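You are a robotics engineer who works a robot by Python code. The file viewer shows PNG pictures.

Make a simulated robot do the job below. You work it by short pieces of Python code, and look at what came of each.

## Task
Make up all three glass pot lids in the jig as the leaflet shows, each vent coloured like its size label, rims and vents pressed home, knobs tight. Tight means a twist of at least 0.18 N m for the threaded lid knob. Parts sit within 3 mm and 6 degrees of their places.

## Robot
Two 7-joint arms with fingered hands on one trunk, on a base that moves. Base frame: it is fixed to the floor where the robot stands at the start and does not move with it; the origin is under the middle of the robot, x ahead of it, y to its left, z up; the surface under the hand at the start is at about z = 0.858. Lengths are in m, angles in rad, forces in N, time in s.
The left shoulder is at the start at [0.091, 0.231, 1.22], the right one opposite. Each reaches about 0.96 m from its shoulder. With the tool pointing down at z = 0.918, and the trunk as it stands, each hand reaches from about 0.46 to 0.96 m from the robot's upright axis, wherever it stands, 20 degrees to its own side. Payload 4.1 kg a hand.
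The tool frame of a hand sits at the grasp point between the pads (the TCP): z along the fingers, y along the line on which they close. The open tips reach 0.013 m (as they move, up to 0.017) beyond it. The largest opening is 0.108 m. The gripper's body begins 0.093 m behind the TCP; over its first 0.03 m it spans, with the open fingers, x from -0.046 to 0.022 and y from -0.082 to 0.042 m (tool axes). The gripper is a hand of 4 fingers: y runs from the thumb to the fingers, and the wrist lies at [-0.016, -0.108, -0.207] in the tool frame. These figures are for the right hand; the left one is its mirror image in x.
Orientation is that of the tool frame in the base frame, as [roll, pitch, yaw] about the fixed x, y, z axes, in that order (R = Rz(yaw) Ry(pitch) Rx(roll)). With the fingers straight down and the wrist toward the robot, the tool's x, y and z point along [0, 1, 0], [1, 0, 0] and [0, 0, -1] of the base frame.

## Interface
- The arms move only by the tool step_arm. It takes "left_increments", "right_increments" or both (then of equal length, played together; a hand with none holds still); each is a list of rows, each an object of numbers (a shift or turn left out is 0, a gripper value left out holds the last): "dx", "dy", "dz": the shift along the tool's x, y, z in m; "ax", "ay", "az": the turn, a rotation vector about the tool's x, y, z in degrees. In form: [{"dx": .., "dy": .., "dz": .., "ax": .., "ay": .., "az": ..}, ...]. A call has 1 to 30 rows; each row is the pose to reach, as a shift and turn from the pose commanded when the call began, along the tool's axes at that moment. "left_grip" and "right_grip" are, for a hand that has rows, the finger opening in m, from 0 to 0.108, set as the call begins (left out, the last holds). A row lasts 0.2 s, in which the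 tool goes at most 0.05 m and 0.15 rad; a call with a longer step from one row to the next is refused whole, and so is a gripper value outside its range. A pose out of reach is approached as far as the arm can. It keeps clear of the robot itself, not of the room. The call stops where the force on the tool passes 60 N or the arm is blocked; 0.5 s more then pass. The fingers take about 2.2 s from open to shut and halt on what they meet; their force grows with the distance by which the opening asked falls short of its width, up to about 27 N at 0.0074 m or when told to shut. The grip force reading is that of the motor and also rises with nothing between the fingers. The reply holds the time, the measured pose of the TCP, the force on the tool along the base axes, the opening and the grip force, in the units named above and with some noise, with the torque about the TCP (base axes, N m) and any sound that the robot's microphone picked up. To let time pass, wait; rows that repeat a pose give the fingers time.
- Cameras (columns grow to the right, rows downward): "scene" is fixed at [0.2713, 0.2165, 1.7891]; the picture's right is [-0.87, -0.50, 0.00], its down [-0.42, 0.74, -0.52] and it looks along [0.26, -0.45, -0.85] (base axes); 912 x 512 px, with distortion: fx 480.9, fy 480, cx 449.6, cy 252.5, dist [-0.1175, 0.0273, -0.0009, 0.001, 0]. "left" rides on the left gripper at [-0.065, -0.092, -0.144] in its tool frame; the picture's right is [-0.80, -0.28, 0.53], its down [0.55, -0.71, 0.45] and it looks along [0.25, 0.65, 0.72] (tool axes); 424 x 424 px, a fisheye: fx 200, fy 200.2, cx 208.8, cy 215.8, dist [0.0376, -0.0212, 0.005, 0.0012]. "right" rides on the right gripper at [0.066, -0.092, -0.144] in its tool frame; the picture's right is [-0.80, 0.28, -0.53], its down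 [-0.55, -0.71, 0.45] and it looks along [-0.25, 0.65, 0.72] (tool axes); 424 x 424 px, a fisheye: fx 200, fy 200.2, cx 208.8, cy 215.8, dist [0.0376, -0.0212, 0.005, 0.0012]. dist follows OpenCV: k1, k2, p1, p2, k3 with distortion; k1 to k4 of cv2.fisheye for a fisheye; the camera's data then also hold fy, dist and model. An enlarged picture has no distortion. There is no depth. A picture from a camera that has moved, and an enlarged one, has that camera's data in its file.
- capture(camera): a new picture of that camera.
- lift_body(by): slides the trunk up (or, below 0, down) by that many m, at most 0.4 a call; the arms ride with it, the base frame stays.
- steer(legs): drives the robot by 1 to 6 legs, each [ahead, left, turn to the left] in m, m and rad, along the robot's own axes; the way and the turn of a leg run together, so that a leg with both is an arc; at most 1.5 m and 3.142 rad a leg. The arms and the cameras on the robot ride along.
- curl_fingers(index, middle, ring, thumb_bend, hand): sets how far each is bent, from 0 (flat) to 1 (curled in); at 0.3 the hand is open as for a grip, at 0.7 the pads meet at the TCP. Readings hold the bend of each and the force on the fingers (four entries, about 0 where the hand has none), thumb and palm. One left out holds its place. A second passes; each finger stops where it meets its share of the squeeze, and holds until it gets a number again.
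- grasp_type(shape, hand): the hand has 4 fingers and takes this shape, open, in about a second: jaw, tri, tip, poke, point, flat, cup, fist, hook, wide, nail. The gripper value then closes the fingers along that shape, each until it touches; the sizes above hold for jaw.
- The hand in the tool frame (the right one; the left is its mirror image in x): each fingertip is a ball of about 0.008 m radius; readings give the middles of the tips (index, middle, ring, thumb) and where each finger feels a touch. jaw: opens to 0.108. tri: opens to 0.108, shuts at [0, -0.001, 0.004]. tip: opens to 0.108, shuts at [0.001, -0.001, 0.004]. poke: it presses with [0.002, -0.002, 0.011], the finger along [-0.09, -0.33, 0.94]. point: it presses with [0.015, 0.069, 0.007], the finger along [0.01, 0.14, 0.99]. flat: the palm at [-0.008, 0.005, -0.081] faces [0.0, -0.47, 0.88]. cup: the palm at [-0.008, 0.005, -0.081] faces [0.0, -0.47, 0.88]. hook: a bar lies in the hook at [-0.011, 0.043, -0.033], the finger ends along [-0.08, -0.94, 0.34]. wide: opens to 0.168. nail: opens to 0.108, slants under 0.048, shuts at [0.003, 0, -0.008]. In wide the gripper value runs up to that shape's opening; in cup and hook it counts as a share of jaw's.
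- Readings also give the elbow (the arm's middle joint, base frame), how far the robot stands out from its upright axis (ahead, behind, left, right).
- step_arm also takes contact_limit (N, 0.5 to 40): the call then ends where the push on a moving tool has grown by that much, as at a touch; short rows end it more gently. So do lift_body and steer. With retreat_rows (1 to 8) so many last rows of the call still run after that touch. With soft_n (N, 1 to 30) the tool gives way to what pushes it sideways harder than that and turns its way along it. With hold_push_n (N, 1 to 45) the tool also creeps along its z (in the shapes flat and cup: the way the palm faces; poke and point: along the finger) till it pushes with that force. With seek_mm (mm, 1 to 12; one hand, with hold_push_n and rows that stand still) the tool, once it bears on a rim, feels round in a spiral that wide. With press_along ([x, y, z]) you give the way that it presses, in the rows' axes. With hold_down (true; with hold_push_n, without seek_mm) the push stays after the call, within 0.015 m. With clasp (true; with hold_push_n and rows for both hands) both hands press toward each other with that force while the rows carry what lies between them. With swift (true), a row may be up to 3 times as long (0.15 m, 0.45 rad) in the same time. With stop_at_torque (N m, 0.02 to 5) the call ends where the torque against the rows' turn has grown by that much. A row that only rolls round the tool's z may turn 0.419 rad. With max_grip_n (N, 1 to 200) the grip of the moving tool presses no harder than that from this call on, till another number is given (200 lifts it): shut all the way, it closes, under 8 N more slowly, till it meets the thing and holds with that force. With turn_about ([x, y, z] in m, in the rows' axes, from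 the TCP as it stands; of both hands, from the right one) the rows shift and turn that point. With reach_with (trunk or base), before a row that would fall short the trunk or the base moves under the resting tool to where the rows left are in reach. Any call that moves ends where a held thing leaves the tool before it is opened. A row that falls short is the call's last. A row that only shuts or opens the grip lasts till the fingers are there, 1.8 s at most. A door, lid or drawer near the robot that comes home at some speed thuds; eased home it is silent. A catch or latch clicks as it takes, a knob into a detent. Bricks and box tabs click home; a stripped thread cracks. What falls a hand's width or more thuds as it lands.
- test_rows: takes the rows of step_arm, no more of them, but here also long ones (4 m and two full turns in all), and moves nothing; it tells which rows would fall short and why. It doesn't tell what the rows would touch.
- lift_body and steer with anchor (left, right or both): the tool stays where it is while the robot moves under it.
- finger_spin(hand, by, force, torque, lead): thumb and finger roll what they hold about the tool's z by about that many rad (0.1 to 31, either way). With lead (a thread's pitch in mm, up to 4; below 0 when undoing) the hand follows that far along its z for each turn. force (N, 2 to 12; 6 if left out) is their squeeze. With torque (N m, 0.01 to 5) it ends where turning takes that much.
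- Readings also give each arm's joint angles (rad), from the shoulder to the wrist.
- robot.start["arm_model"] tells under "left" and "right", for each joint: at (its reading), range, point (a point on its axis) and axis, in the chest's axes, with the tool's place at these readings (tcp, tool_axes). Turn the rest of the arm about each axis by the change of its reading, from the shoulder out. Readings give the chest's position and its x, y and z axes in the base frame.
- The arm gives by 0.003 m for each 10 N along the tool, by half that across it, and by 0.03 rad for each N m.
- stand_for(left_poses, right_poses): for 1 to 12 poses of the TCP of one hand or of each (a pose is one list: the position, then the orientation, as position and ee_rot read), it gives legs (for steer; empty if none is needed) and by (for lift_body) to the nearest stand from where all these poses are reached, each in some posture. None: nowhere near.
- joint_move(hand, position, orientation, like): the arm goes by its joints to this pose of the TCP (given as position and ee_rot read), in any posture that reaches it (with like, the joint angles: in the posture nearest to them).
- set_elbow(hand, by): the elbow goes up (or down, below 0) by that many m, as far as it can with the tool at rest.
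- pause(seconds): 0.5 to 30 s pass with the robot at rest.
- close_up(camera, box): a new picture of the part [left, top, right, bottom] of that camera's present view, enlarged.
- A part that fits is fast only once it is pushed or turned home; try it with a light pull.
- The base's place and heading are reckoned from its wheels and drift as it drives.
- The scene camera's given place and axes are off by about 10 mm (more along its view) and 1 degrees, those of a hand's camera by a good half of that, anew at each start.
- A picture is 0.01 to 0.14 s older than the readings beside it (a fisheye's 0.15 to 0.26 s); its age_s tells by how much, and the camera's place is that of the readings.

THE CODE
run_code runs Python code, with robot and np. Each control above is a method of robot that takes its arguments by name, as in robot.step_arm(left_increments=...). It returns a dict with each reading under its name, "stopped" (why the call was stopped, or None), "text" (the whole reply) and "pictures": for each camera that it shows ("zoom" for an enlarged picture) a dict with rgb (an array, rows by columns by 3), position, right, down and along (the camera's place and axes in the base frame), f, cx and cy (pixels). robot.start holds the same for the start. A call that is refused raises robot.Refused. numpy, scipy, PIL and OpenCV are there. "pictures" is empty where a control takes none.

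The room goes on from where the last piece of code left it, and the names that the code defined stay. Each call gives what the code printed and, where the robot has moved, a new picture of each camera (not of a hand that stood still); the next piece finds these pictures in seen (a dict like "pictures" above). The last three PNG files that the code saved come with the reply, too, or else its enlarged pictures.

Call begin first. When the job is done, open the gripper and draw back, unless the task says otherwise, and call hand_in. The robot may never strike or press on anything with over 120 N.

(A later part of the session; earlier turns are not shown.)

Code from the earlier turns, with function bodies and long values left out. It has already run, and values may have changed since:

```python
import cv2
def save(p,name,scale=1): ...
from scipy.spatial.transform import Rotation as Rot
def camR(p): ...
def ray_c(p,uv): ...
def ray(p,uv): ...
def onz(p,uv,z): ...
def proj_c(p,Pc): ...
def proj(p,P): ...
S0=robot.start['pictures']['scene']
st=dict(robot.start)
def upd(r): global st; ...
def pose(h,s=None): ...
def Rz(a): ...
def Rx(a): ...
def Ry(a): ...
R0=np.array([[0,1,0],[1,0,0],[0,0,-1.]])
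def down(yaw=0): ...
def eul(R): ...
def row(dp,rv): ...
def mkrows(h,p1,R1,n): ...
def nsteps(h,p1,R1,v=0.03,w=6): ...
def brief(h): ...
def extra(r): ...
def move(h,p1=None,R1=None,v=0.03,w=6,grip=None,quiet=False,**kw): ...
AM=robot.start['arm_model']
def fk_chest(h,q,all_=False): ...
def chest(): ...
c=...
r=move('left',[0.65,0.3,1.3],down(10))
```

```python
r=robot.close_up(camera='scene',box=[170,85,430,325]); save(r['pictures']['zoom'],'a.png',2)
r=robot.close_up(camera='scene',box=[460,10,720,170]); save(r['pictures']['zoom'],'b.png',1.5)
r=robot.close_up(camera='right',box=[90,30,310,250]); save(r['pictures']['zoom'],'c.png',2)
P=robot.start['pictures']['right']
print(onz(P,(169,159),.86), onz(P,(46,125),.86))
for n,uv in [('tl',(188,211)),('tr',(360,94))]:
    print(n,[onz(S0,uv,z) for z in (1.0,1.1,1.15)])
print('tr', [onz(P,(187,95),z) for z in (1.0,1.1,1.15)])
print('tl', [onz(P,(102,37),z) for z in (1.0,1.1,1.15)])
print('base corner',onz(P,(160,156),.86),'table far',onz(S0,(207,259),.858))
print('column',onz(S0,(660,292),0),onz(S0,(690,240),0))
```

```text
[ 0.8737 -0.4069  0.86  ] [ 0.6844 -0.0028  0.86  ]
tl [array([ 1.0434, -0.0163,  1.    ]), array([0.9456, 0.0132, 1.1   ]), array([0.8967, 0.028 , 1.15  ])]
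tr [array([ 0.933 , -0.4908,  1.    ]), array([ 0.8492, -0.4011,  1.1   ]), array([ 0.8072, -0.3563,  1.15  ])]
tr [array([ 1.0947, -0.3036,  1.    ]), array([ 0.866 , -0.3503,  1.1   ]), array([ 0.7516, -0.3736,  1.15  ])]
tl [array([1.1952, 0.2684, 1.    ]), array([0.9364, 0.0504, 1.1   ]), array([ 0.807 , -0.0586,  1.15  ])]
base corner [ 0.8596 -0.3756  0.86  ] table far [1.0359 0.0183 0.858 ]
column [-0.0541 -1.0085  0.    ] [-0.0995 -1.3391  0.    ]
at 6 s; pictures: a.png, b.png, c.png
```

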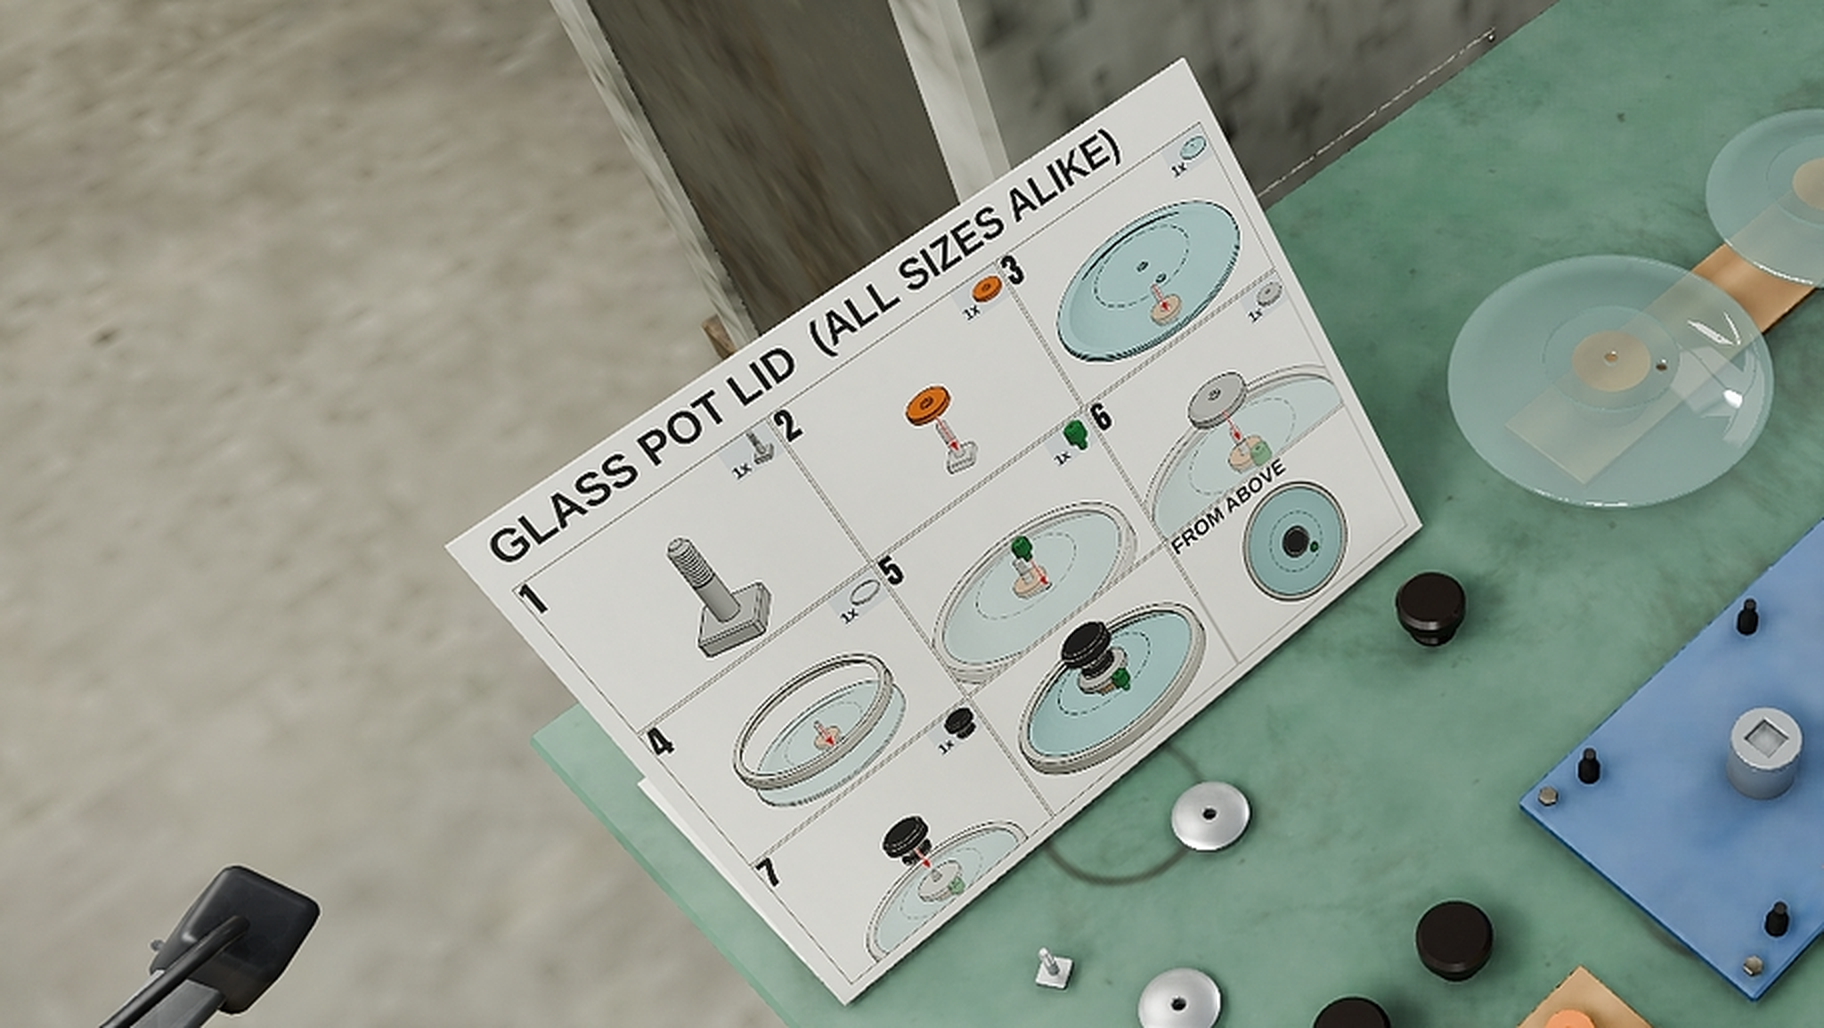

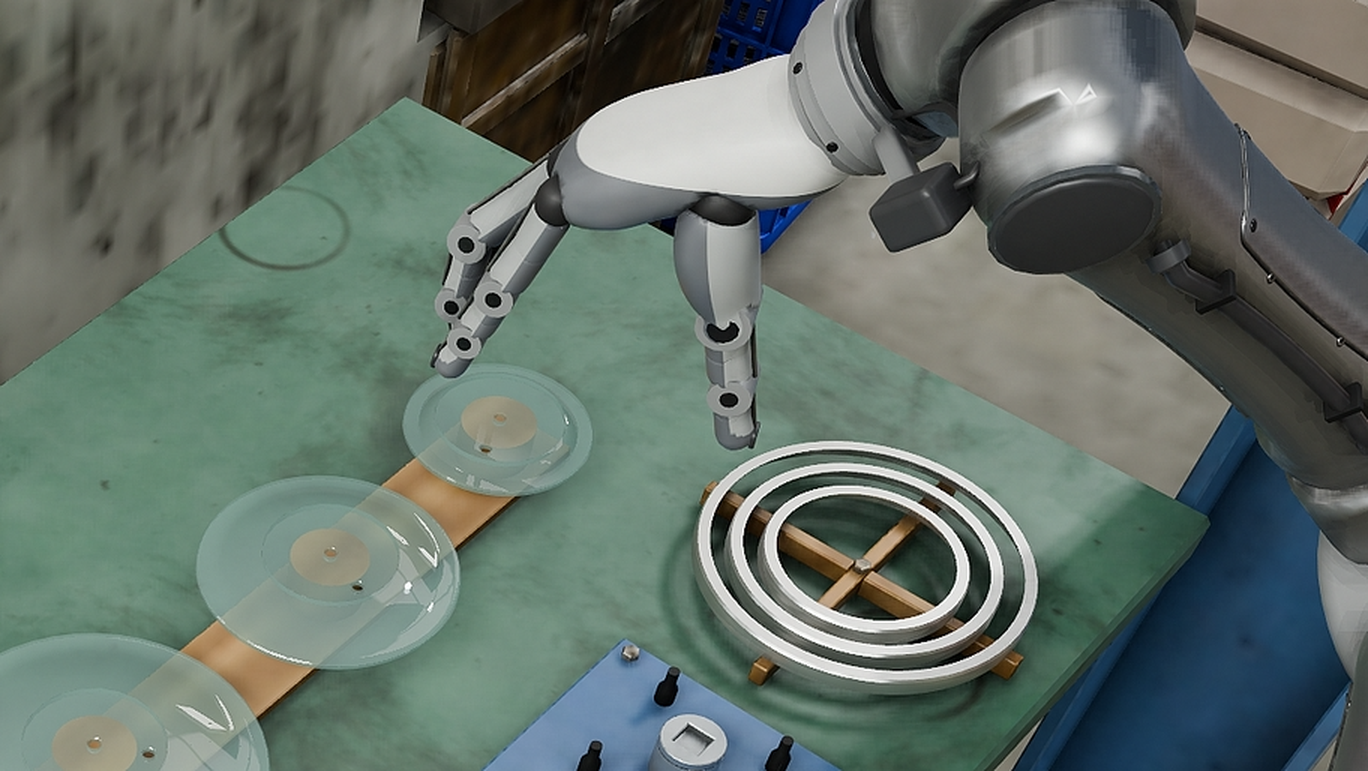

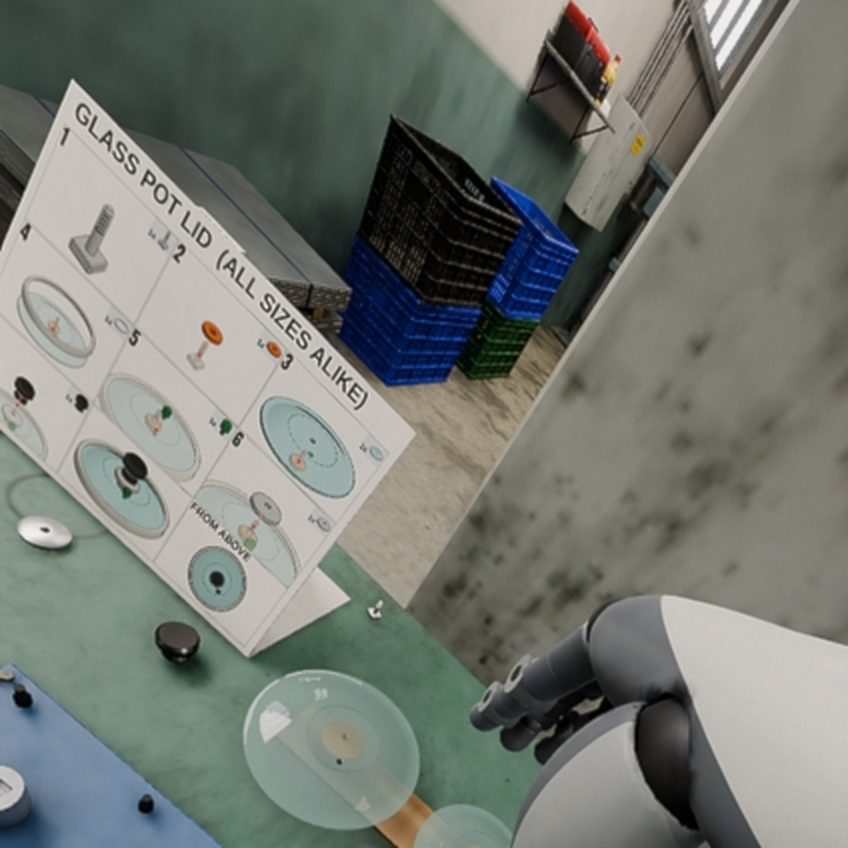

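```python
from scipy.optimize import least_squares
def ik(h,p,R,q0=None,c=None,wq=0.002):
    cc,C=chest() if c is None else c
    pc=C.T@(np.array(p)-cc); Rc=C.T@R
    rng=np.array(AM[h]['range']); q0=np.array(st[h+'_joint angles'] if q0 is None else q0,float)
    q0=np.clip(q0,rng[:,0]+1e-3,rng[:,1]-1e-3)
    def f(q):
        a,B=fk_chest(h,q)
        return np.r_[a-pc,0.3*Rot.from_matrix(B@Rc.T).as_rotvec(),wq*(q-q0)]
    s=least_squares(f,q0,bounds=(rng[:,0],rng[:,1]),xtol=1e-6,ftol=1e-8)
    a,B,pts,_=fk_chest(h,s.x,True)
    return s.x,np.linalg.norm(s.fun[:6]),(pts@C.T+cc)
for p,y in [([0.95,0.28,1.2],0),([0.95,0.28,1.2],-15),([0.9,0.3,1.25],-15),([0.95,0.25,1.2],-45)]:
    print(p,y,robot.test_rows(left_increments=mkrows('left',p,down(y),5))['text'].split('\n')[0])
    for q0 in [None,[1.7,1.0,-1.1,1.2,1.4,-1.5,0.7],[1.0,0.5,0,1.2,0,0,0]]:
        q,e,pts=ik('left',p,down(y),q0); print('   ',q.round(2),round(e,4),pts[3])
```

```text
[0.95, 0.28, 1.2] 0 left hand would fall short: row 4, 5 (row 4: joint 7 at its end (1 is at the shoulder); short by 0.031 m and 0.017 rad; no clear posture reaches the last pose from here; it does with the base 0.1 m ahead and 0.0 to the left and the trunk moved by 0.15; it does with the tool turned by [0.0, -0.524, 0.0] rad about the base axes; with reach_with the robot looks for a place from which the rows are in reach)
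    [ 1.73  0.68 -1.36  0.36 -1.57  1.04 -3.  ] 0.0629 [0.4532 0.3221 1.3109]
    [ 1.76  0.53 -1.39  0.37  1.57 -1.07  0.24] 0.0387 [0.463  0.2643 1.3091]
    [ 1.76  0.53 -1.37  0.37  1.55 -1.07  0.24] 0.0387 [0.4632 0.2643 1.3083]
[0.95, 0.28, 1.2] -15 left hand would fall short: row 3, 4, 5 (row 3: joint 7 at its end (1 is at the shoulder); short by 0.011 m and 0.017 rad; no clear posture reaches the last pose from here; it does with the base 0.1 m ahead and 0.0 to the left and the trunk moved by 0.15; with reach_with the robot looks for a place from which the rows are in reach)
    [ 1.69  0.8  -1.36  0.63 -1.57  0.98 -3.  ] 0.1012 [0.4385 0.369  1.3102]
    [ 1.74  0.56 -1.21  0.37  1.58 -1.09 -0.08] 0.0468 [0.4621 0.277  1.3078]
    [ 1.73  0.55 -1.19  0.37  1.56 -1.1  -0.08] 0.0468 [0.4622 0.2769 1.3072]
[0.9, 0.3, 1.25] -15 left hand would fall short: row 4, 5 (row 4: joint 7 at its end (1 is at the shoulder); short by 0.052 m and 0.087 rad; the last pose is in reach with the trunk moved by 0.1 m; with reach_with the robot looks for a place from which the rows are in reach)
    [ 1.74  0.91 -1.31  0.74 -1.57  1.1  -3.  ] 0.0868 [0.4175 0.3993 1.3342]
    [ 1.8   0.61 -1.17  0.37  1.57 -1.24 -0.11] 0.0218 [0.4513 0.2893 1.3394]
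    [ 1.8   0.61 -1.12  0.37  1.53 -1.24 -0.11] 0.0219 [0.4518 0.289  1.338 ]
[0.95, 0.25, 1.2] -45 left hand would fall short: row 2, 3, 4, 5 (row 2: joint 7 at its end (1 is at the shoulder); short by 0.005 m and 0.017 rad; no clear posture reaches the last pose from here; it does with the base 0.2 m ahead and 0.0 to the left; with reach_with the robot looks for a place from which the rows are in reach)
    [ 1.72  0.91 -1.48  1.   -1.57  0.79 -3.  ] 0.1951 [0.4188 0.4043 1.3227]
    [ 1.7   0.55 -0.9   0.37  1.58 -1.23 -0.61] 0.0747 [0.4622 0.2817 1.3047]
    [ 1.7   0.55 -0.88  0.37  1.57 -1.23 -0.61] 0.0747 [0.4623 0.2815 1.3043]
at 6 s; pictures: scene
```

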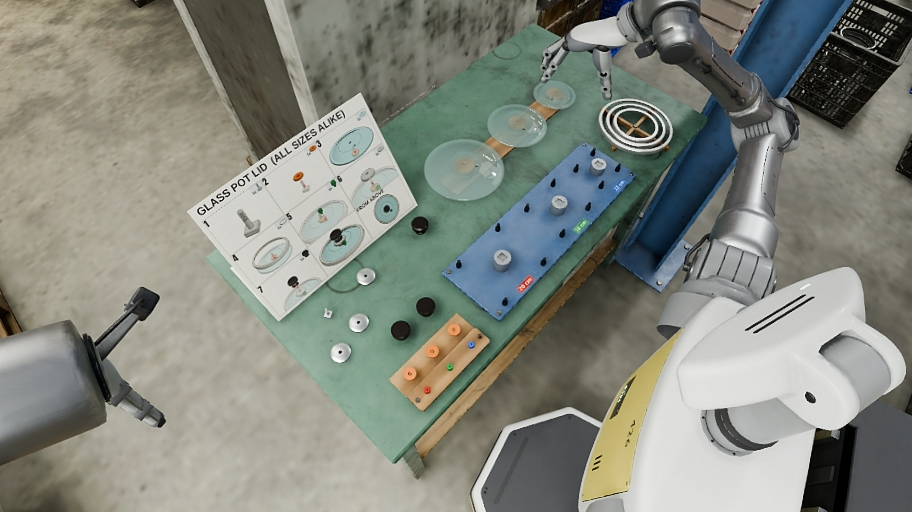

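```python
CAM0={}
for h in ['left','right']:
    P=robot.start['pictures'][h]; p,R=pose(h,robot.start)
    CAM0[h]=(R.T@(P['position']-p),R.T@camR(P)); print(h,CAM0[h])
for p,R in [([0.92,0.22,1.1],down(-60)),([0.9,0.22,1.1],down(-60)@Rx(-20)),([0.92,0.25,1.1],down(-45)@Ry(20)),([0.92,0.25,1.1],down(-45)@Ry(-20)),([0.95,0.25,1.1],Ry(-30)@down(-50)),([0.95,0.25,1.15],Ry(-30)@down(-60))]:
    q,e,pts=ik('left',p,R,[1.7,1.0,-1.1,1.2,1.4,-1.5,0.7]); print(p,q.round(2),round(e,4),pts[3],'cam',p+R@CAM0['left'][0],R@CAM0['left'][1][:,2])
```

```text
left (array([-0.065 , -0.0923, -0.1435]), array([[-0.7974,  0.5493,  0.2499],
       [-0.2831, -0.7063,  0.6489],
       [ 0.5329,  0.4467,  0.7187]]))
right (array([ 0.0672, -0.0925, -0.1443]), array([[-0.7975, -0.5489, -0.2505],
       [ 0.2813, -0.7056,  0.6504],
       [-0.5338,  0.4483,  0.717 ]]))
[0.92, 0.22, 1.1] [ 1.59  0.5  -0.77  0.37  1.58 -1.29 -0.89] 0.0556 [0.4709 0.276  1.2586] cam [0.8175 0.2674 1.2435] [ 0.5409 -0.437  -0.7187]
[0.9, 0.22, 1.1] [ 1.5   0.53 -0.41  0.37  1.59 -1.27 -1.04] 0.0183 [0.468  0.3077 1.2357] cam [0.7758 0.3051 1.2033] [ 0.6442 -0.616  -0.4534]
[0.92, 0.25, 1.1] [ 1.55  0.6  -1.1   0.67  1.46 -1.02 -0.53] 0.0001 [0.4655 0.3163 1.2465] cam [0.7768 0.2374 1.2126] [ 0.7987 -0.119  -0.5899]
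[0.92, 0.25, 1.1] [ 1.54  0.55 -0.63  0.37  1.58 -1.35 -0.56] 0.0807 [0.4674 0.3055 1.2496] cam [0.8462 0.3068 1.2571] [ 0.4511 -0.4666 -0.7608]
[0.95, 0.25, 1.1] [ 1.4   0.66 -0.85  0.75  1.56 -0.78 -0.81] 0.0001 [0.456  0.3559 1.2059] cam [0.7837 0.2789 1.1697] [ 0.8864 -0.3365 -0.3181]
[0.95, 0.25, 1.15] [ 1.58  0.55 -0.68  0.37  1.59 -1.01 -1.21] 0.0063 [0.4674 0.2968 1.2633] cam [0.7895 0.2974 1.223 ] [ 0.8277 -0.437  -0.3519]
at 6 s; pictures: none, as the robot has not moved
```

```python
for z in (0.15,0.25,0.35):
    print(z,onz(S0,[(472,490),(503,428),(570,408),(606,424)],z))
r=robot.close_up(camera='scene',box=[380,180,740,512]); save(r['pictures']['zoom'],'a.png',1.5)
r=robot.close_up(camera='scene',box=[600,0,912,300]); save(r['pictures']['zoom'],'b.png',1.5)
r=robot.close_up(camera='right',box=[0,200,250,424]); save(r['pictures']['zoom'],'c.png',2)
```

```text
0.15 [[ 0.2748  0.0701  0.15  ]
 [ 0.2784 -0.1503  0.15  ]
 [ 0.1095 -0.3208  0.15  ]
 [-0.0194 -0.3298  0.15  ]]
0.25 [[ 0.2746  0.0791  0.25  ]
 [ 0.2779 -0.1279  0.25  ]
 [ 0.1194 -0.288   0.25  ]
 [-0.0017 -0.2964  0.25  ]]
0.35 [[ 0.2743  0.088   0.35  ]
 [ 0.2775 -0.1056  0.35  ]
 [ 0.1293 -0.2552  0.35  ]
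 [ 0.0161 -0.2631  0.35  ]]
at 6 s; pictures: a.png, b.png, c.png
```

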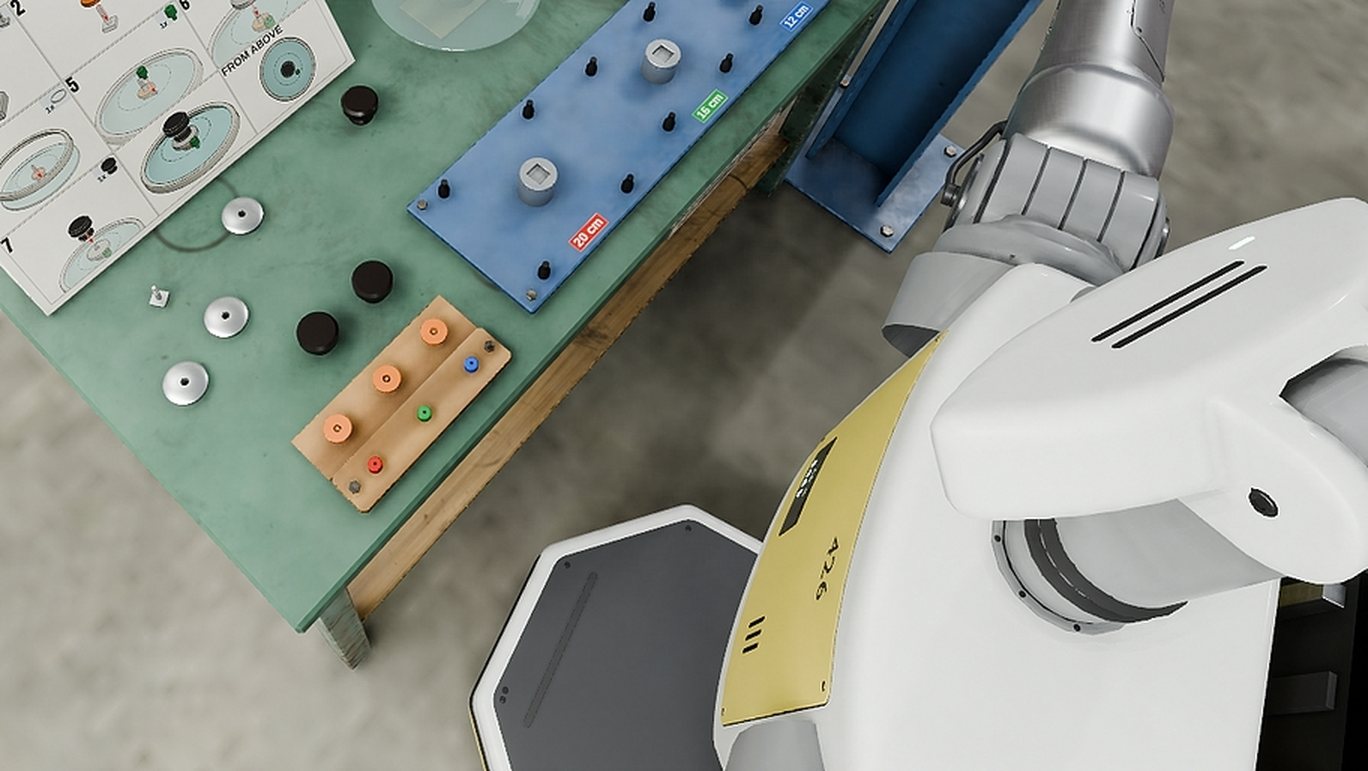

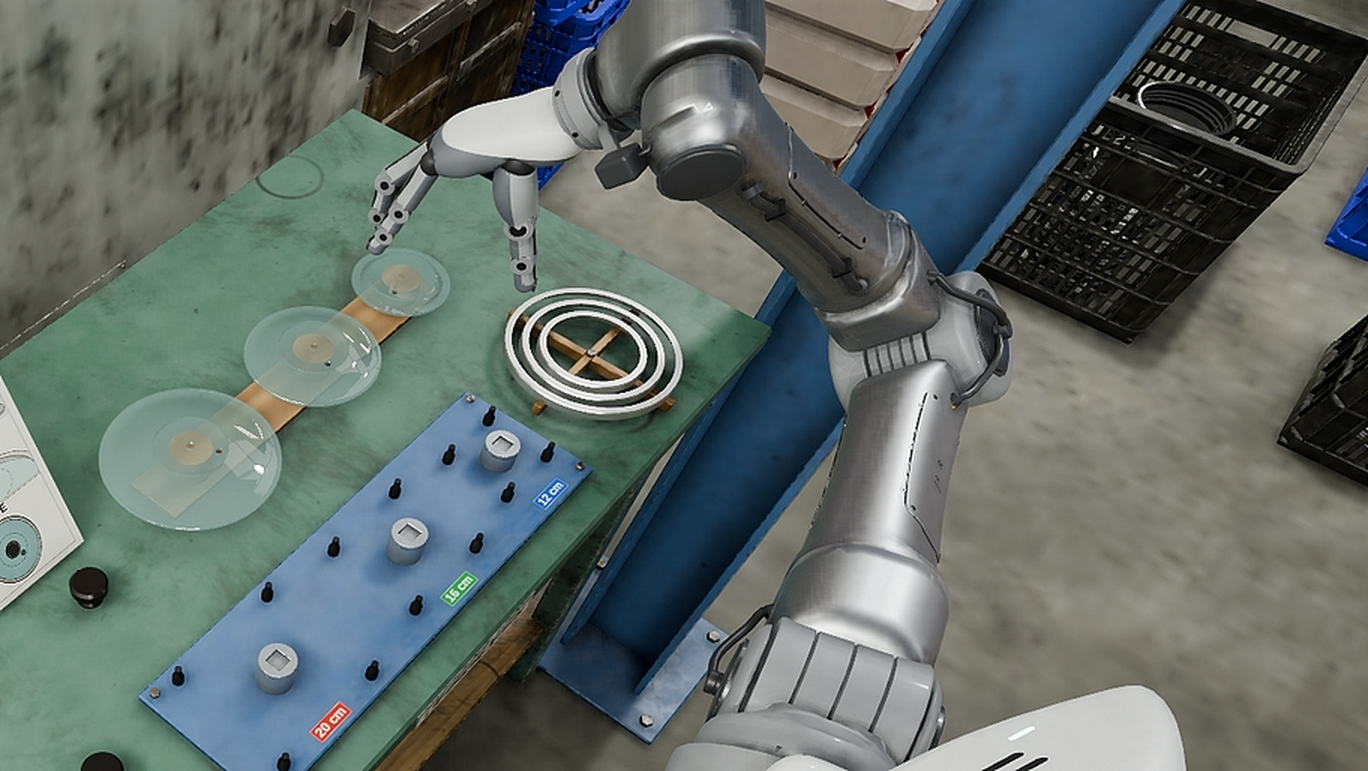

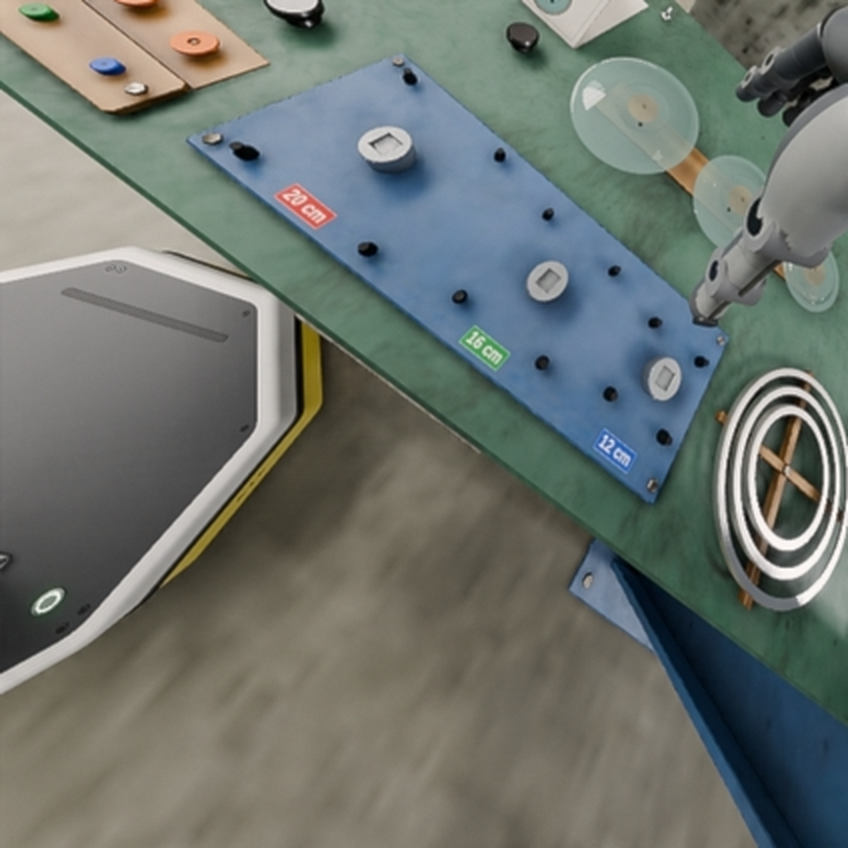

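```python
def zoom(cam,box):
    r=robot.close_up(camera=cam,box=[float(b) for b in box]); 
    z=r['pictures']['zoom']; z['cam']=cam
    return z
TH=np.radians(-12.7); U=np.array([np.cos(TH),np.sin(TH),0]); V=np.array([-np.sin(TH),np.cos(TH),0])
def uv_(p): p=np.asarray(p); return np.stack([p@U,p@V,p[...,2]],-1)
z=zoom('scene',[600,0,912,300])
print('column foot',uv_(onz(z,np.array([(563,640),(636,692),(590,622),(650,665)])/1.5,0.02)))
z=zoom('scene',[380,180,740,512])
print('leg',uv_(onz(z,np.array([(353,668),(772,195)])/1.5,0.0)))
print('pillar', uv_(onz(P:=robot.start['pictures']['right'],[(184,156)],0.858)))
q,e,pts=ik('left',[0.5,0.33,1.25],down(-20),[1.2,1.0,-0.9,1.8,1.4,-1.5,0.3]); print(q,e,pts[3])
r=upd(robot.joint_move(hand='left',position=[0.5,0.33,1.25],orientation=eul(down(-20)),like=[float(x) for x in q])); brief('left'); extra(r)
print(st['left_joint angles'],st['left_elbow'],st['stands out'])
```

```text
column foot [[ 0.3974 -1.0647  0.02  ]
 [ 0.2377 -1.0578  0.02  ]
 [ 0.381  -1.1351  0.02  ]
 [ 0.2479 -1.1272  0.02  ]]
leg [[ 0.4174  0.2163  0.    ]
 [ 0.402  -0.9498  0.    ]]
pillar [ 1.0141 -0.2256  0.858 ]
[ 1.2755  1.7199 -0.6009  2.2589  1.8003 -1.3426  0.6516] 2.4247931222108244e-05 [0.17   0.5947 1.3215]
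left p [0.5002 0.3302 1.2507] rot [-179.9    0.    70.1] F [0.0, -0.4, 0.4] T [-0.02, 0.0, -0.02] w 0.1076 gf 0.1 ff [0.0, 0.0, 0.1, 0.1, 0.0, 0.0] | stop: None
[1.271, 1.735, -0.595, 2.26, 1.812, -1.337, 0.644] [0.1659, 0.5909, 1.3251] [0.584, 0.289, 0.669, 0.694]
at 11 s; pictures: scene, left, 034_zoom.png, 035_zoom.png
```

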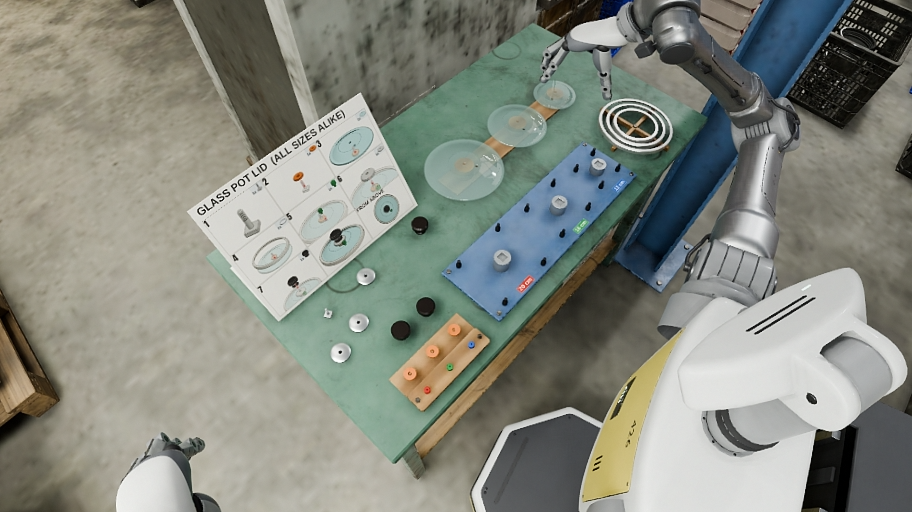

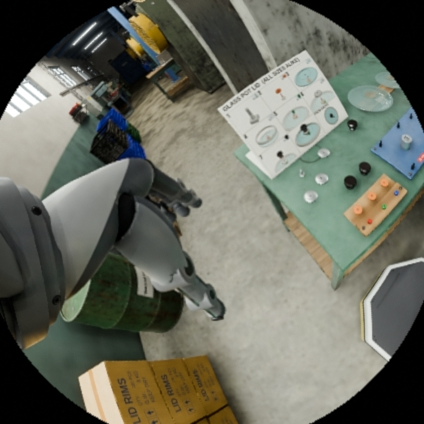

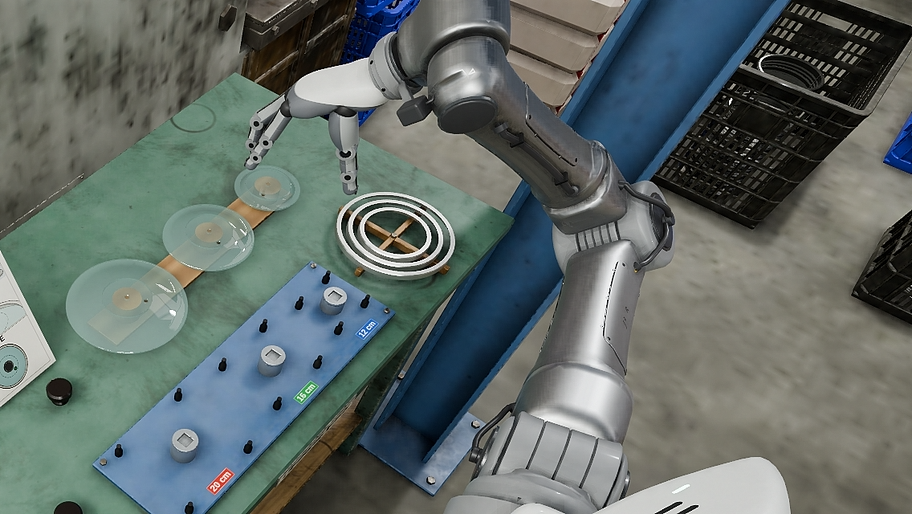

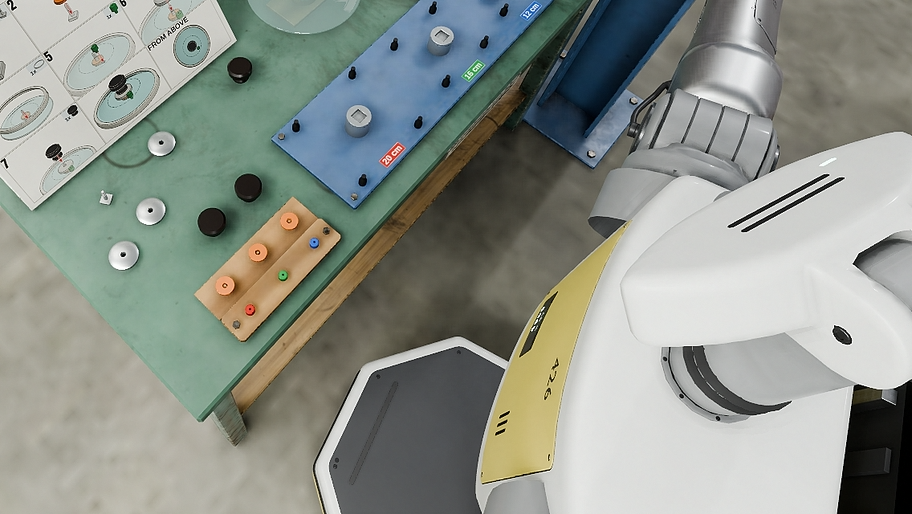

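```python
r=move('right',[0.48,-0.33,1.22],down(10))
print(st['right_joint angles'],st['right_elbow'],st['stands out'])
r=upd(robot.steer(legs=[[0,0,-0.2237],[0,-0.26,0]])); extra(r)
print(st['robot x, y, heading'],st['stands out']); brief('left'); brief('right')
```

```text
right p [ 0.4801 -0.3263  1.2217] rot [-180.     0.4   99.6] F [0.7, 0.3, 0.3] T [0.01, -0.01, -0.02] w 0.1077 gf 0.1 ff [0.1, 0.0, 0.1, 0.0, 0.0, 0.0] | stop: None
[-0.065, 2.066, 0.567, 2.332, 1.782, -1.084, 0.85] [0.0992, -0.5691, 1.3884] [0.584, 0.289, 0.671, 0.65]
[-0.0593, -0.2432, -0.234] [0.583, 0.289, 0.668, 0.654]
left p [ 0.5052 -0.0396  1.2505] rot [-180.    -0.1   56.7] F [0.0, 0.8, 0.4] T [0.01, 0.0, -0.02] w 0.1076 gf 0.1 ff [0.0, 0.0, 0.0, 0.0, 0.0, 0.0] | stop: None
right p [ 0.3346 -0.6766  1.2205] rot [179.7   0.   86.3] F [0.3, -1.3, -0.6] T [0.02, 0.0, -0.02] w 0.1077 gf 0.1 ff [0.1, 0.0, 0.1, 0.0, 0.0, 0.0] | stop: None
at 16 s; pictures: scene, right, left
```

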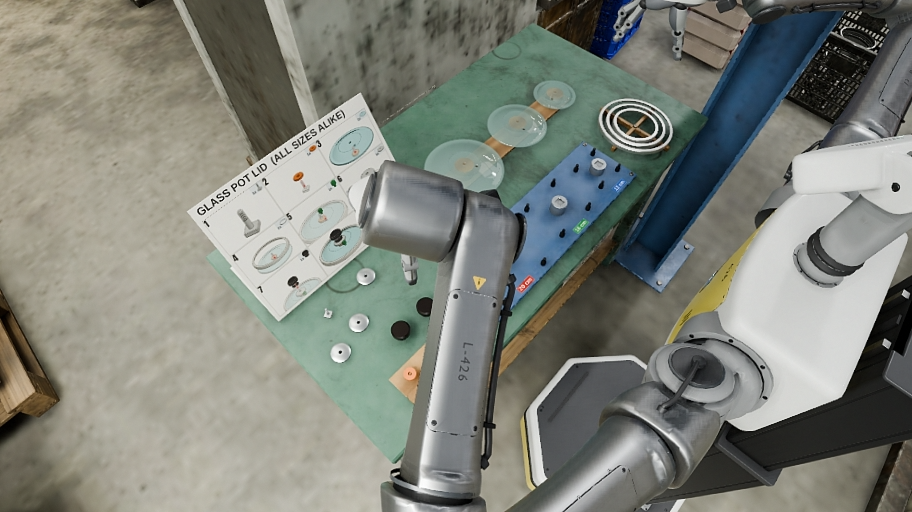

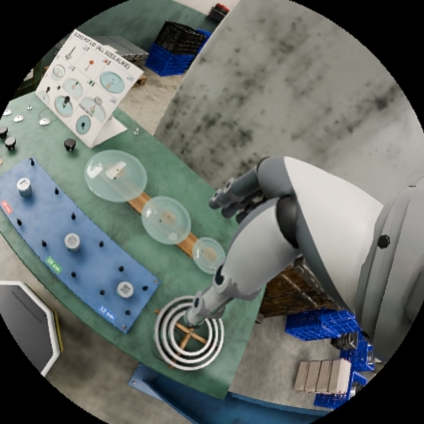

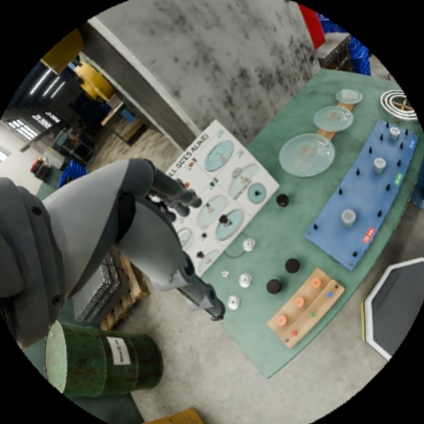

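```python
def T(u,v,z): return U*u+V*v+np.array([0,0,z])
def tdown(yaw=0,pitch=0,roll=0):
    # yaw about the vertical in table terms; pitch>0 tilts the fingers forward (toward tool +y); roll about tool y
    return down(yaw+np.degrees(TH))@Rx(-pitch)@Ry(roll)
def test(h,p,R,n=6):
    t=robot.test_rows(**{h+'_increments':mkrows(h,p,R,n)})['text'].split('\n')[0]
    q,e,pts=ik(h,p,R)
    print(uv_(p),t[:230],'| q',q.round(2),round(e,4),'elb',uv_(pts[3]).round(2))
r=move('left',T(0.42,0.28,1.2),tdown(0))
print(uv_(np.array([-0.0593,-0.2432,0])))
for p,R in [(T(0.85,-0.42,1.02),tdown(45)),(T(0.9,-0.42,1.02),tdown(45)),(T(0.92,-0.36,1.0),tdown(45,15)),(T(0.94,-0.205,0.885),tdown(45)),(T(0.94,-0.205,0.885),tdown(30)),(T(0.94,-0.205,0.885),tdown(30,15))]:
    test('right',p,R); print('    cam',uv_(p+R@CAM0['right'][0]))
```

```text
left p [0.4701 0.1812 1.1997] rot [-180.     0.    77.3] F [0.0, -1.0, 0.1] T [-0.03, -0.02, -0.02] w 0.1076 gf 0.0 ff [0.1, 0.0, 0.0, 0.0, 0.0, 0.0] | stop: None
[-0.0044 -0.2503  0.    ]
[ 0.85 -0.42  1.02] right hand would fall short: row 4, 5, 6 (row 4: joint 1, 2 at its end (1 is at the shoulder); short by 0.057 m and 0.07 rad; another posture of the arm reaches the last pose; with reach_with the robot looks for a place from which | q [-1.15  2.57  1.03  1.79  1.68 -0.25  0.27] 0.192 elb [ 0.29 -0.72  1.38]
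    cam [ 0.7371 -0.4379  1.1643]
[ 0.9  -0.42  1.02] right hand would fall short: row 3, 4, 5, 6 (row 3: joint 1, 2 at its end (1 is at the shoulder); short by 0.004 m and 0.0 rad; no clear posture reaches the last pose from here; it does with the base 0.1 m ahead and 0.0 to the lef | q [-1.15  2.57  1.02  1.76  1.66 -0.22  0.28] 0.2318 elb [ 0.29 -0.72  1.38]
    cam [ 0.7871 -0.4379  1.1643]
[ 0.92 -0.36  1.  ] right hand would fall short: row 3, 4, 5, 6 (row 3: joint 1, 2 at its end (1 is at the shoulder); short by 0.006 m and 0.0 rad; no clear posture reaches the last pose from here; it does with the base 0.1 m ahead and 0.0 to the lef | q [-1.15  2.57  0.97  1.79  1.52 -0.01  0.44] 0.259 elb [ 0.29 -0.72  1.38]
    cam [ 0.7829 -0.402   1.1155]
[ 0.94  -0.205  0.885] right hand would fall short: row 3, 4, 5, 6 (row 3: joint 1, 2 at its end (1 is at the shoulder); short by 0.096 m and 0.087 rad; no clear posture reaches the last pose from here; it does with the base 0.2 m ahead and 0.0 to the l | q [-1.15  2.57  0.95  1.94  1.03 -0.12  0.93] 0.4117 elb [ 0.29 -0.73  1.37]
    cam [ 0.8271 -0.2229  1.0293]
[ 0.94  -0.205  0.885] right hand would fall short: row 3, 4, 5, 6 (row 3: joint 1, 2 at its end (1 is at the shoulder); short by 0.098 m and 0.052 rad; no clear posture reaches the last pose from here; it does with the base 0.2 m ahead and 0.0 to the l | q [-1.15  2.57  0.93  1.93  0.72 -0.21  1.44] 0.4107 elb [ 0.29 -0.73  1.37]
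    cam [ 0.8263 -0.193   1.0293]
[ 0.94  -0.205  0.885] right hand would fall short: row 3, 4, 5, 6 (row 3: joint 1, 2 at its end (1 is at the shoulder); short by 0.083 m and 0.052 rad; no clear posture reaches the last pose from here; it does with the base 0.1 m ahead and 0.0 to the l | q [-1.15  2.57  0.88  1.88  0.14 -0.19  1.98] 0.4012 elb [ 0.29 -0.73  1.37]
    cam [ 0.7967 -0.2101  1.0005]
at 19 s; pictures: scene, left
```

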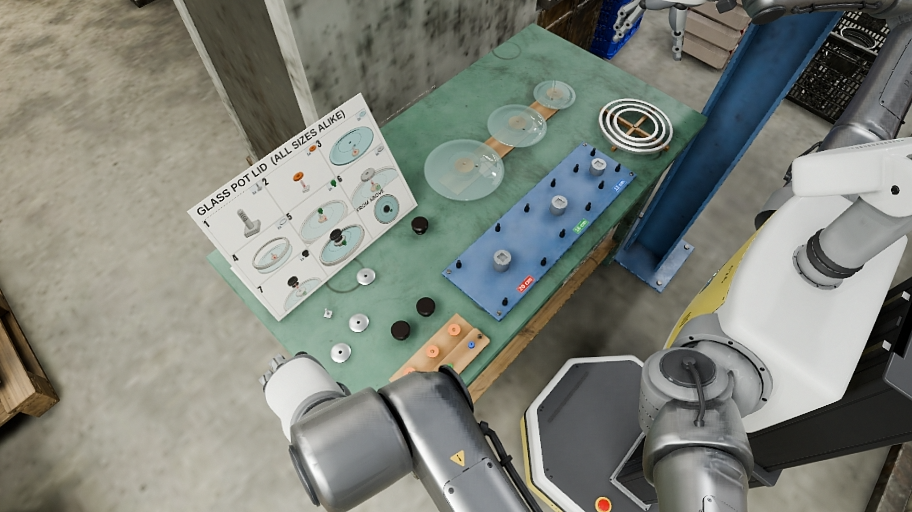

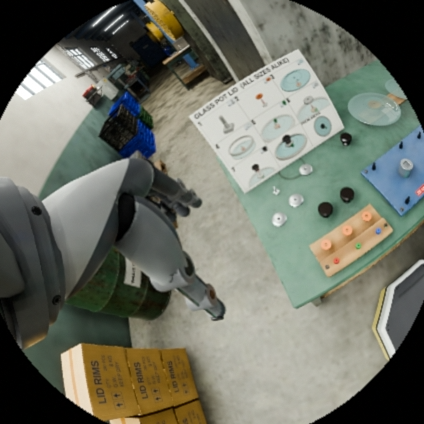

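```python
rs=np.random.RandomState(0)
def iks(h,p,R,n=24,c=None,show=6):
    rng=np.array(AM[h]['range']); out=[]
    for i in range(n):
        q0=rng[:,0]+(rng[:,1]-rng[:,0])*(0.15+0.7*rs.rand(7))
        q,e,pts=ik(h,p,R,q0,c)
        out.append((e,np.min(np.minimum(q-rng[:,0],rng[:,1]-q)),q,pts))
    out.sort(key=lambda o:(round(o[0],3),-o[1]))
    for e,m,q,pts in out[:show]: print('   e %.4f m %.2f'%(e,m),q.round(2),'elb',uv_(pts[3]).round(2),'wr',uv_(pts[5]).round(2))
    return out
print(st['chest position'])
for p,R in [(T(0.5,-0.4,0.92),tdown(0)),(T(0.85,-0.42,1.02),tdown(45)),(T(0.94,-0.205,0.885),tdown(30))]:
    print(uv_(p)); iks('right',p,R)
```

```text
[-0.0549, -0.2453, 1.1912]
[ 0.5  -0.4   0.92]
   e 0.0001 m 0.27 [ 1.37  1.06 -1.4   2.25 -2.29  1.36 -1.55] elb [ 0.38 -0.73  1.23] wr [ 0.39 -0.42  1.13]
   e 0.0001 m 0.26 [ 1.24  1.05 -1.25  2.25 -2.31  1.43 -1.63] elb [ 0.37 -0.74  1.19] wr [ 0.39 -0.42  1.13]
   e 0.0001 m 0.26 [ 1.15  1.03 -1.13  2.25 -2.32  1.48 -1.69] elb [ 0.36 -0.75  1.17] wr [ 0.39 -0.42  1.13]
   e 0.0000 m 0.25 [ 0.77  0.85 -0.66  2.26 -2.45  1.74 -2.02] elb [ 0.33 -0.73  1.04] wr [ 0.39 -0.42  1.13]
   e 0.0000 m 0.04 [ 0.69  0.8  -0.94  2.48  0.44 -1.81  1.37] elb [ 0.31 -0.72  1.  ] wr [ 0.39 -0.42  1.13]
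   e 0.0001 m 0.03 [ 0.77  0.88 -1.04  2.49  0.48 -1.75  1.47] elb [ 0.32 -0.74  1.03] wr [ 0.39 -0.42  1.13]
[ 0.85 -0.42  1.02]
   e 0.0000 m 0.88 [ 1.5   0.67 -1.27  0.92  1.79 -0.97 -0.3 ] elb [ 0.45 -0.6   1.23] wr [ 0.78 -0.51  1.23]
   e 0.0002 m 0.87 [ 1.56  0.67 -1.41  0.91  1.92 -0.91 -0.33] elb [ 0.45 -0.59  1.25] wr [ 0.78 -0.51  1.23]
   e 0.0001 m 0.81 [ 1.61  0.67 -1.54  0.89  2.06 -0.86 -0.37] elb [ 0.45 -0.59  1.26] wr [ 0.78 -0.51  1.23]
   e 0.0001 m 0.79 [ 1.32  0.55 -0.74  0.91  1.34 -1.22 -0.3 ] elb [ 0.45 -0.58  1.16] wr [ 0.78 -0.51  1.23]
   e 0.0001 m 0.79 [ 1.32  0.55 -0.73  0.91  1.33 -1.22 -0.3 ] elb [ 0.45 -0.58  1.16] wr [ 0.78 -0.51  1.23]
   e 0.0000 m 0.77 [ 1.31  0.54 -0.7   0.91  1.3  -1.24 -0.31] elb [ 0.45 -0.58  1.16] wr [ 0.78 -0.51  1.23]
[ 0.94  -0.205  0.885]
   e 0.0662 m 0.33 [ 1.48  0.07 -1.46  0.37  1.56 -0.62  0.11] elb [ 0.45 -0.38  1.15] wr [ 0.78 -0.29  1.09]
   e 0.0662 m 0.33 [ 1.48  0.07 -1.47  0.37  1.57 -0.62  0.11] elb [ 0.45 -0.38  1.15] wr [ 0.78 -0.29  1.09]
   e 0.0662 m 0.33 [ 1.48  0.06 -1.46  0.37  1.56 -0.62  0.11] elb [ 0.45 -0.38  1.15] wr [ 0.78 -0.29  1.09]
   e 0.0662 m 0.33 [ 1.48  0.07 -1.46  0.37  1.56 -0.62  0.11] elb [ 0.45 -0.38  1.15] wr [ 0.78 -0.29  1.09]
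   e 0.0662 m 0.33 [ 1.47  0.06 -1.45  0.37  1.55 -0.62  0.11] elb [ 0.45 -0.38  1.15] wr [ 0.78 -0.29  1.09]
   e 0.0662 m 0.33 [ 1.48  0.06 -1.46  0.37  1.56 -0.62  0.11] elb [ 0.45 -0.38  1.15] wr [ 0.78 -0.29  1.09]
at 19 s; pictures: none, as the robot has not moved
```

```python
def jpath(h,q1,n=8):
    q0=np.array(st[h+'_joint angles']); cc,C=chest()
    for s in np.linspace(0,1,n):
        a,B,pts,_=fk_chest(h,q0+(q1-q0)*s,True)
        print('  tcp',uv_(cc+C@a).round(2),'elb',uv_(cc+C@pts[3]).round(2),'wr',uv_(cc+C@pts[5]).round(2))
def jmove(h,p,R,q0,dry=False):
    q,e,pts=ik(h,p,R,q0); print('q',q.round(2),round(e,4))
    if dry: jpath(h,q); return
    r=upd(robot.joint_move(hand=h,position=[float(x) for x in p],orientation=eul(R),like=[float(x) for x in q])); brief(h); extra(r)
    print(st[h+'_joint angles'],uv_(np.array(st[h+'_elbow'])))
jmove('right',T(0.62,-0.55,1.2),tdown(15),[1.4,1.1,-1.1,1.8,1.5,-1.3,0.4],dry=True)
jmove('right',T(0.62,-0.55,1.2),tdown(15),[1.4,1.1,-1.1,1.8,1.5,-1.3,0.4])
for p,R in [(T(0.85,-0.42,1.02),tdown(45)),(T(0.88,-0.42,1.02),tdown(45)),(T(0.92,-0.42,1.0),tdown(45,15))]:
    test('right',p,R); print('    cam',uv_(p+R@CAM0['right'][0]))
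```

```text
q [ 1.43  1.43 -0.97  2.04  1.5  -1.29  0.74] 0.0
  tcp [ 0.47 -0.58  1.22] elb [ 0.09 -0.82  1.39] wr [ 0.37 -0.61  1.43]
  tcp [ 0.48 -0.62  1.23] elb [ 0.09 -0.84  1.36] wr [ 0.37 -0.65  1.43]
  tcp [ 0.5  -0.64  1.23] elb [ 0.09 -0.85  1.33] wr [ 0.38 -0.68  1.42]
  tcp [ 0.52 -0.65  1.22] elb [ 0.12 -0.86  1.3 ] wr [ 0.4  -0.7   1.41]
  tcp [ 0.55 -0.64  1.21] elb [ 0.15 -0.86  1.28] wr [ 0.43 -0.7   1.4 ]
  tcp [ 0.57 -0.61  1.2 ] elb [ 0.19 -0.85  1.27] wr [ 0.46 -0.68  1.4 ]
  tcp [ 0.6  -0.58  1.2 ] elb [ 0.23 -0.83  1.28] wr [ 0.49 -0.64  1.4 ]
  tcp [ 0.62 -0.55  1.2 ] elb [ 0.27 -0.81  1.3 ] wr [ 0.52 -0.59  1.41]
q [ 1.43  1.43 -0.97  2.04  1.5  -1.29  0.74] 0.0
right p [ 0.4852 -0.6723  1.1996] rot [180.   -0.2  92.3] F [0.0, 0.0, -0.7] T [-0.03, -0.03, 0.01] w 0.1077 gf 0.0 ff [0.1, 0.0, 0.0, 0.0, 0.1, 0.1] | stop: None
[1.419, 1.428, -0.944, 2.053, 1.497, -1.295, 0.749] [ 0.2713 -0.8113  1.3051]
[ 0.85 -0.42  1.02] every row is in reach | q [ 1.4   0.63 -1.01  0.93  1.56 -1.09 -0.28] 0.0001 elb [ 0.45 -0.59  1.2 ]
    cam [ 0.7371 -0.4379  1.1643]
[ 0.88 -0.42  1.02] every row is in reach | q [ 1.51  0.42 -0.92  0.43  1.59 -1.14 -0.57] 0.0012 elb [ 0.47 -0.51  1.22]
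    cam [ 0.7671 -0.4379  1.1643]
[ 0.92 -0.42  1.  ] right hand would fall short: row 6 (row 6: the arm is stretched; short by 0.007 m and 0.017 rad; no clear posture reaches the last pose from here; it does with the base 0.1 m ahead and 0.0 to the left; it does with the tool turned | q [ 1.43  0.41 -0.68  0.38  1.59 -0.95 -0.79] 0.0074 elb [ 0.47 -0.52  1.19]
    cam [ 0.7829 -0.462   1.1155]
at 23 s; pictures: scene, right
```

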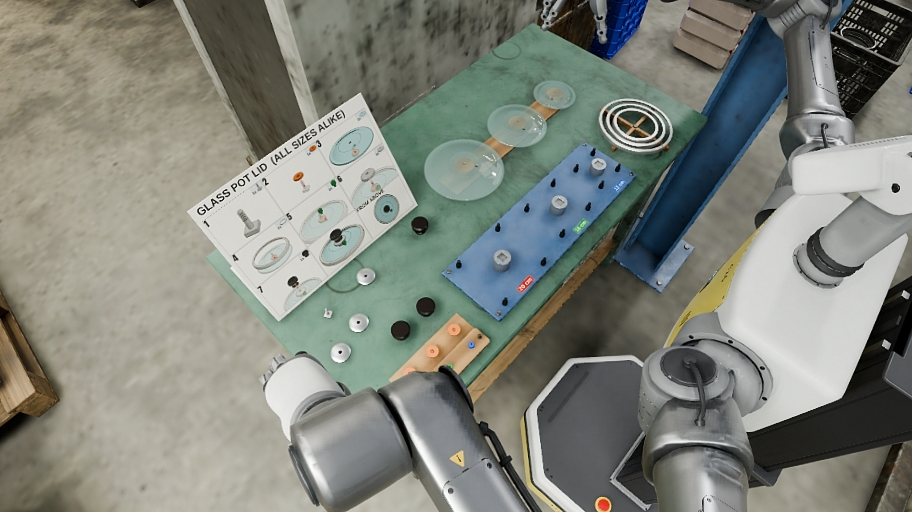

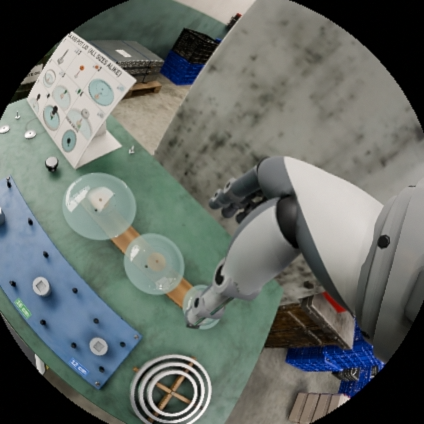

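```python
r=move('right',T(0.8,-0.55,1.1),tdown(40,10))
r=move('right',T(0.86,-0.55,1.0),tdown(45,15))
P=r['pictures']['right']
c=proj(P,T(0.93,-0.1,0.87))[0]; print(c)
z=zoom('right',[c[0]-50,c[1]-50,c[0]+50,c[1]+50]); save(z,'a.png',2)
```

```text
right p [ 0.6584 -0.7149  1.1002] rot [170.1   0.2 117.4] F [-0.2, -0.1, 0.6] T [0.01, 0.0, -0.04] w 0.1077 gf 0.1 ff [0.1, 0.0, 0.0, 0.1, 0.1, 0.0] | stop: None
right p [ 0.7205 -0.7229  0.9999] rot [165.2  -0.1 122. ] F [0.5, 1.1, -0.4] T [0.03, 0.0, -0.01] w 0.1077 gf 0.1 ff [0.0, 0.0, 0.1, 0.0, 0.1, 0.0] | stop: None
Traceback (most recent call last):
  File "code15", line 3, in <module>
    P=r['pictures']['right']
      ~~~~~~~~~~~~~^^^^^^^^^
KeyError: 'right'
at 28 s; pictures: scene, right
```

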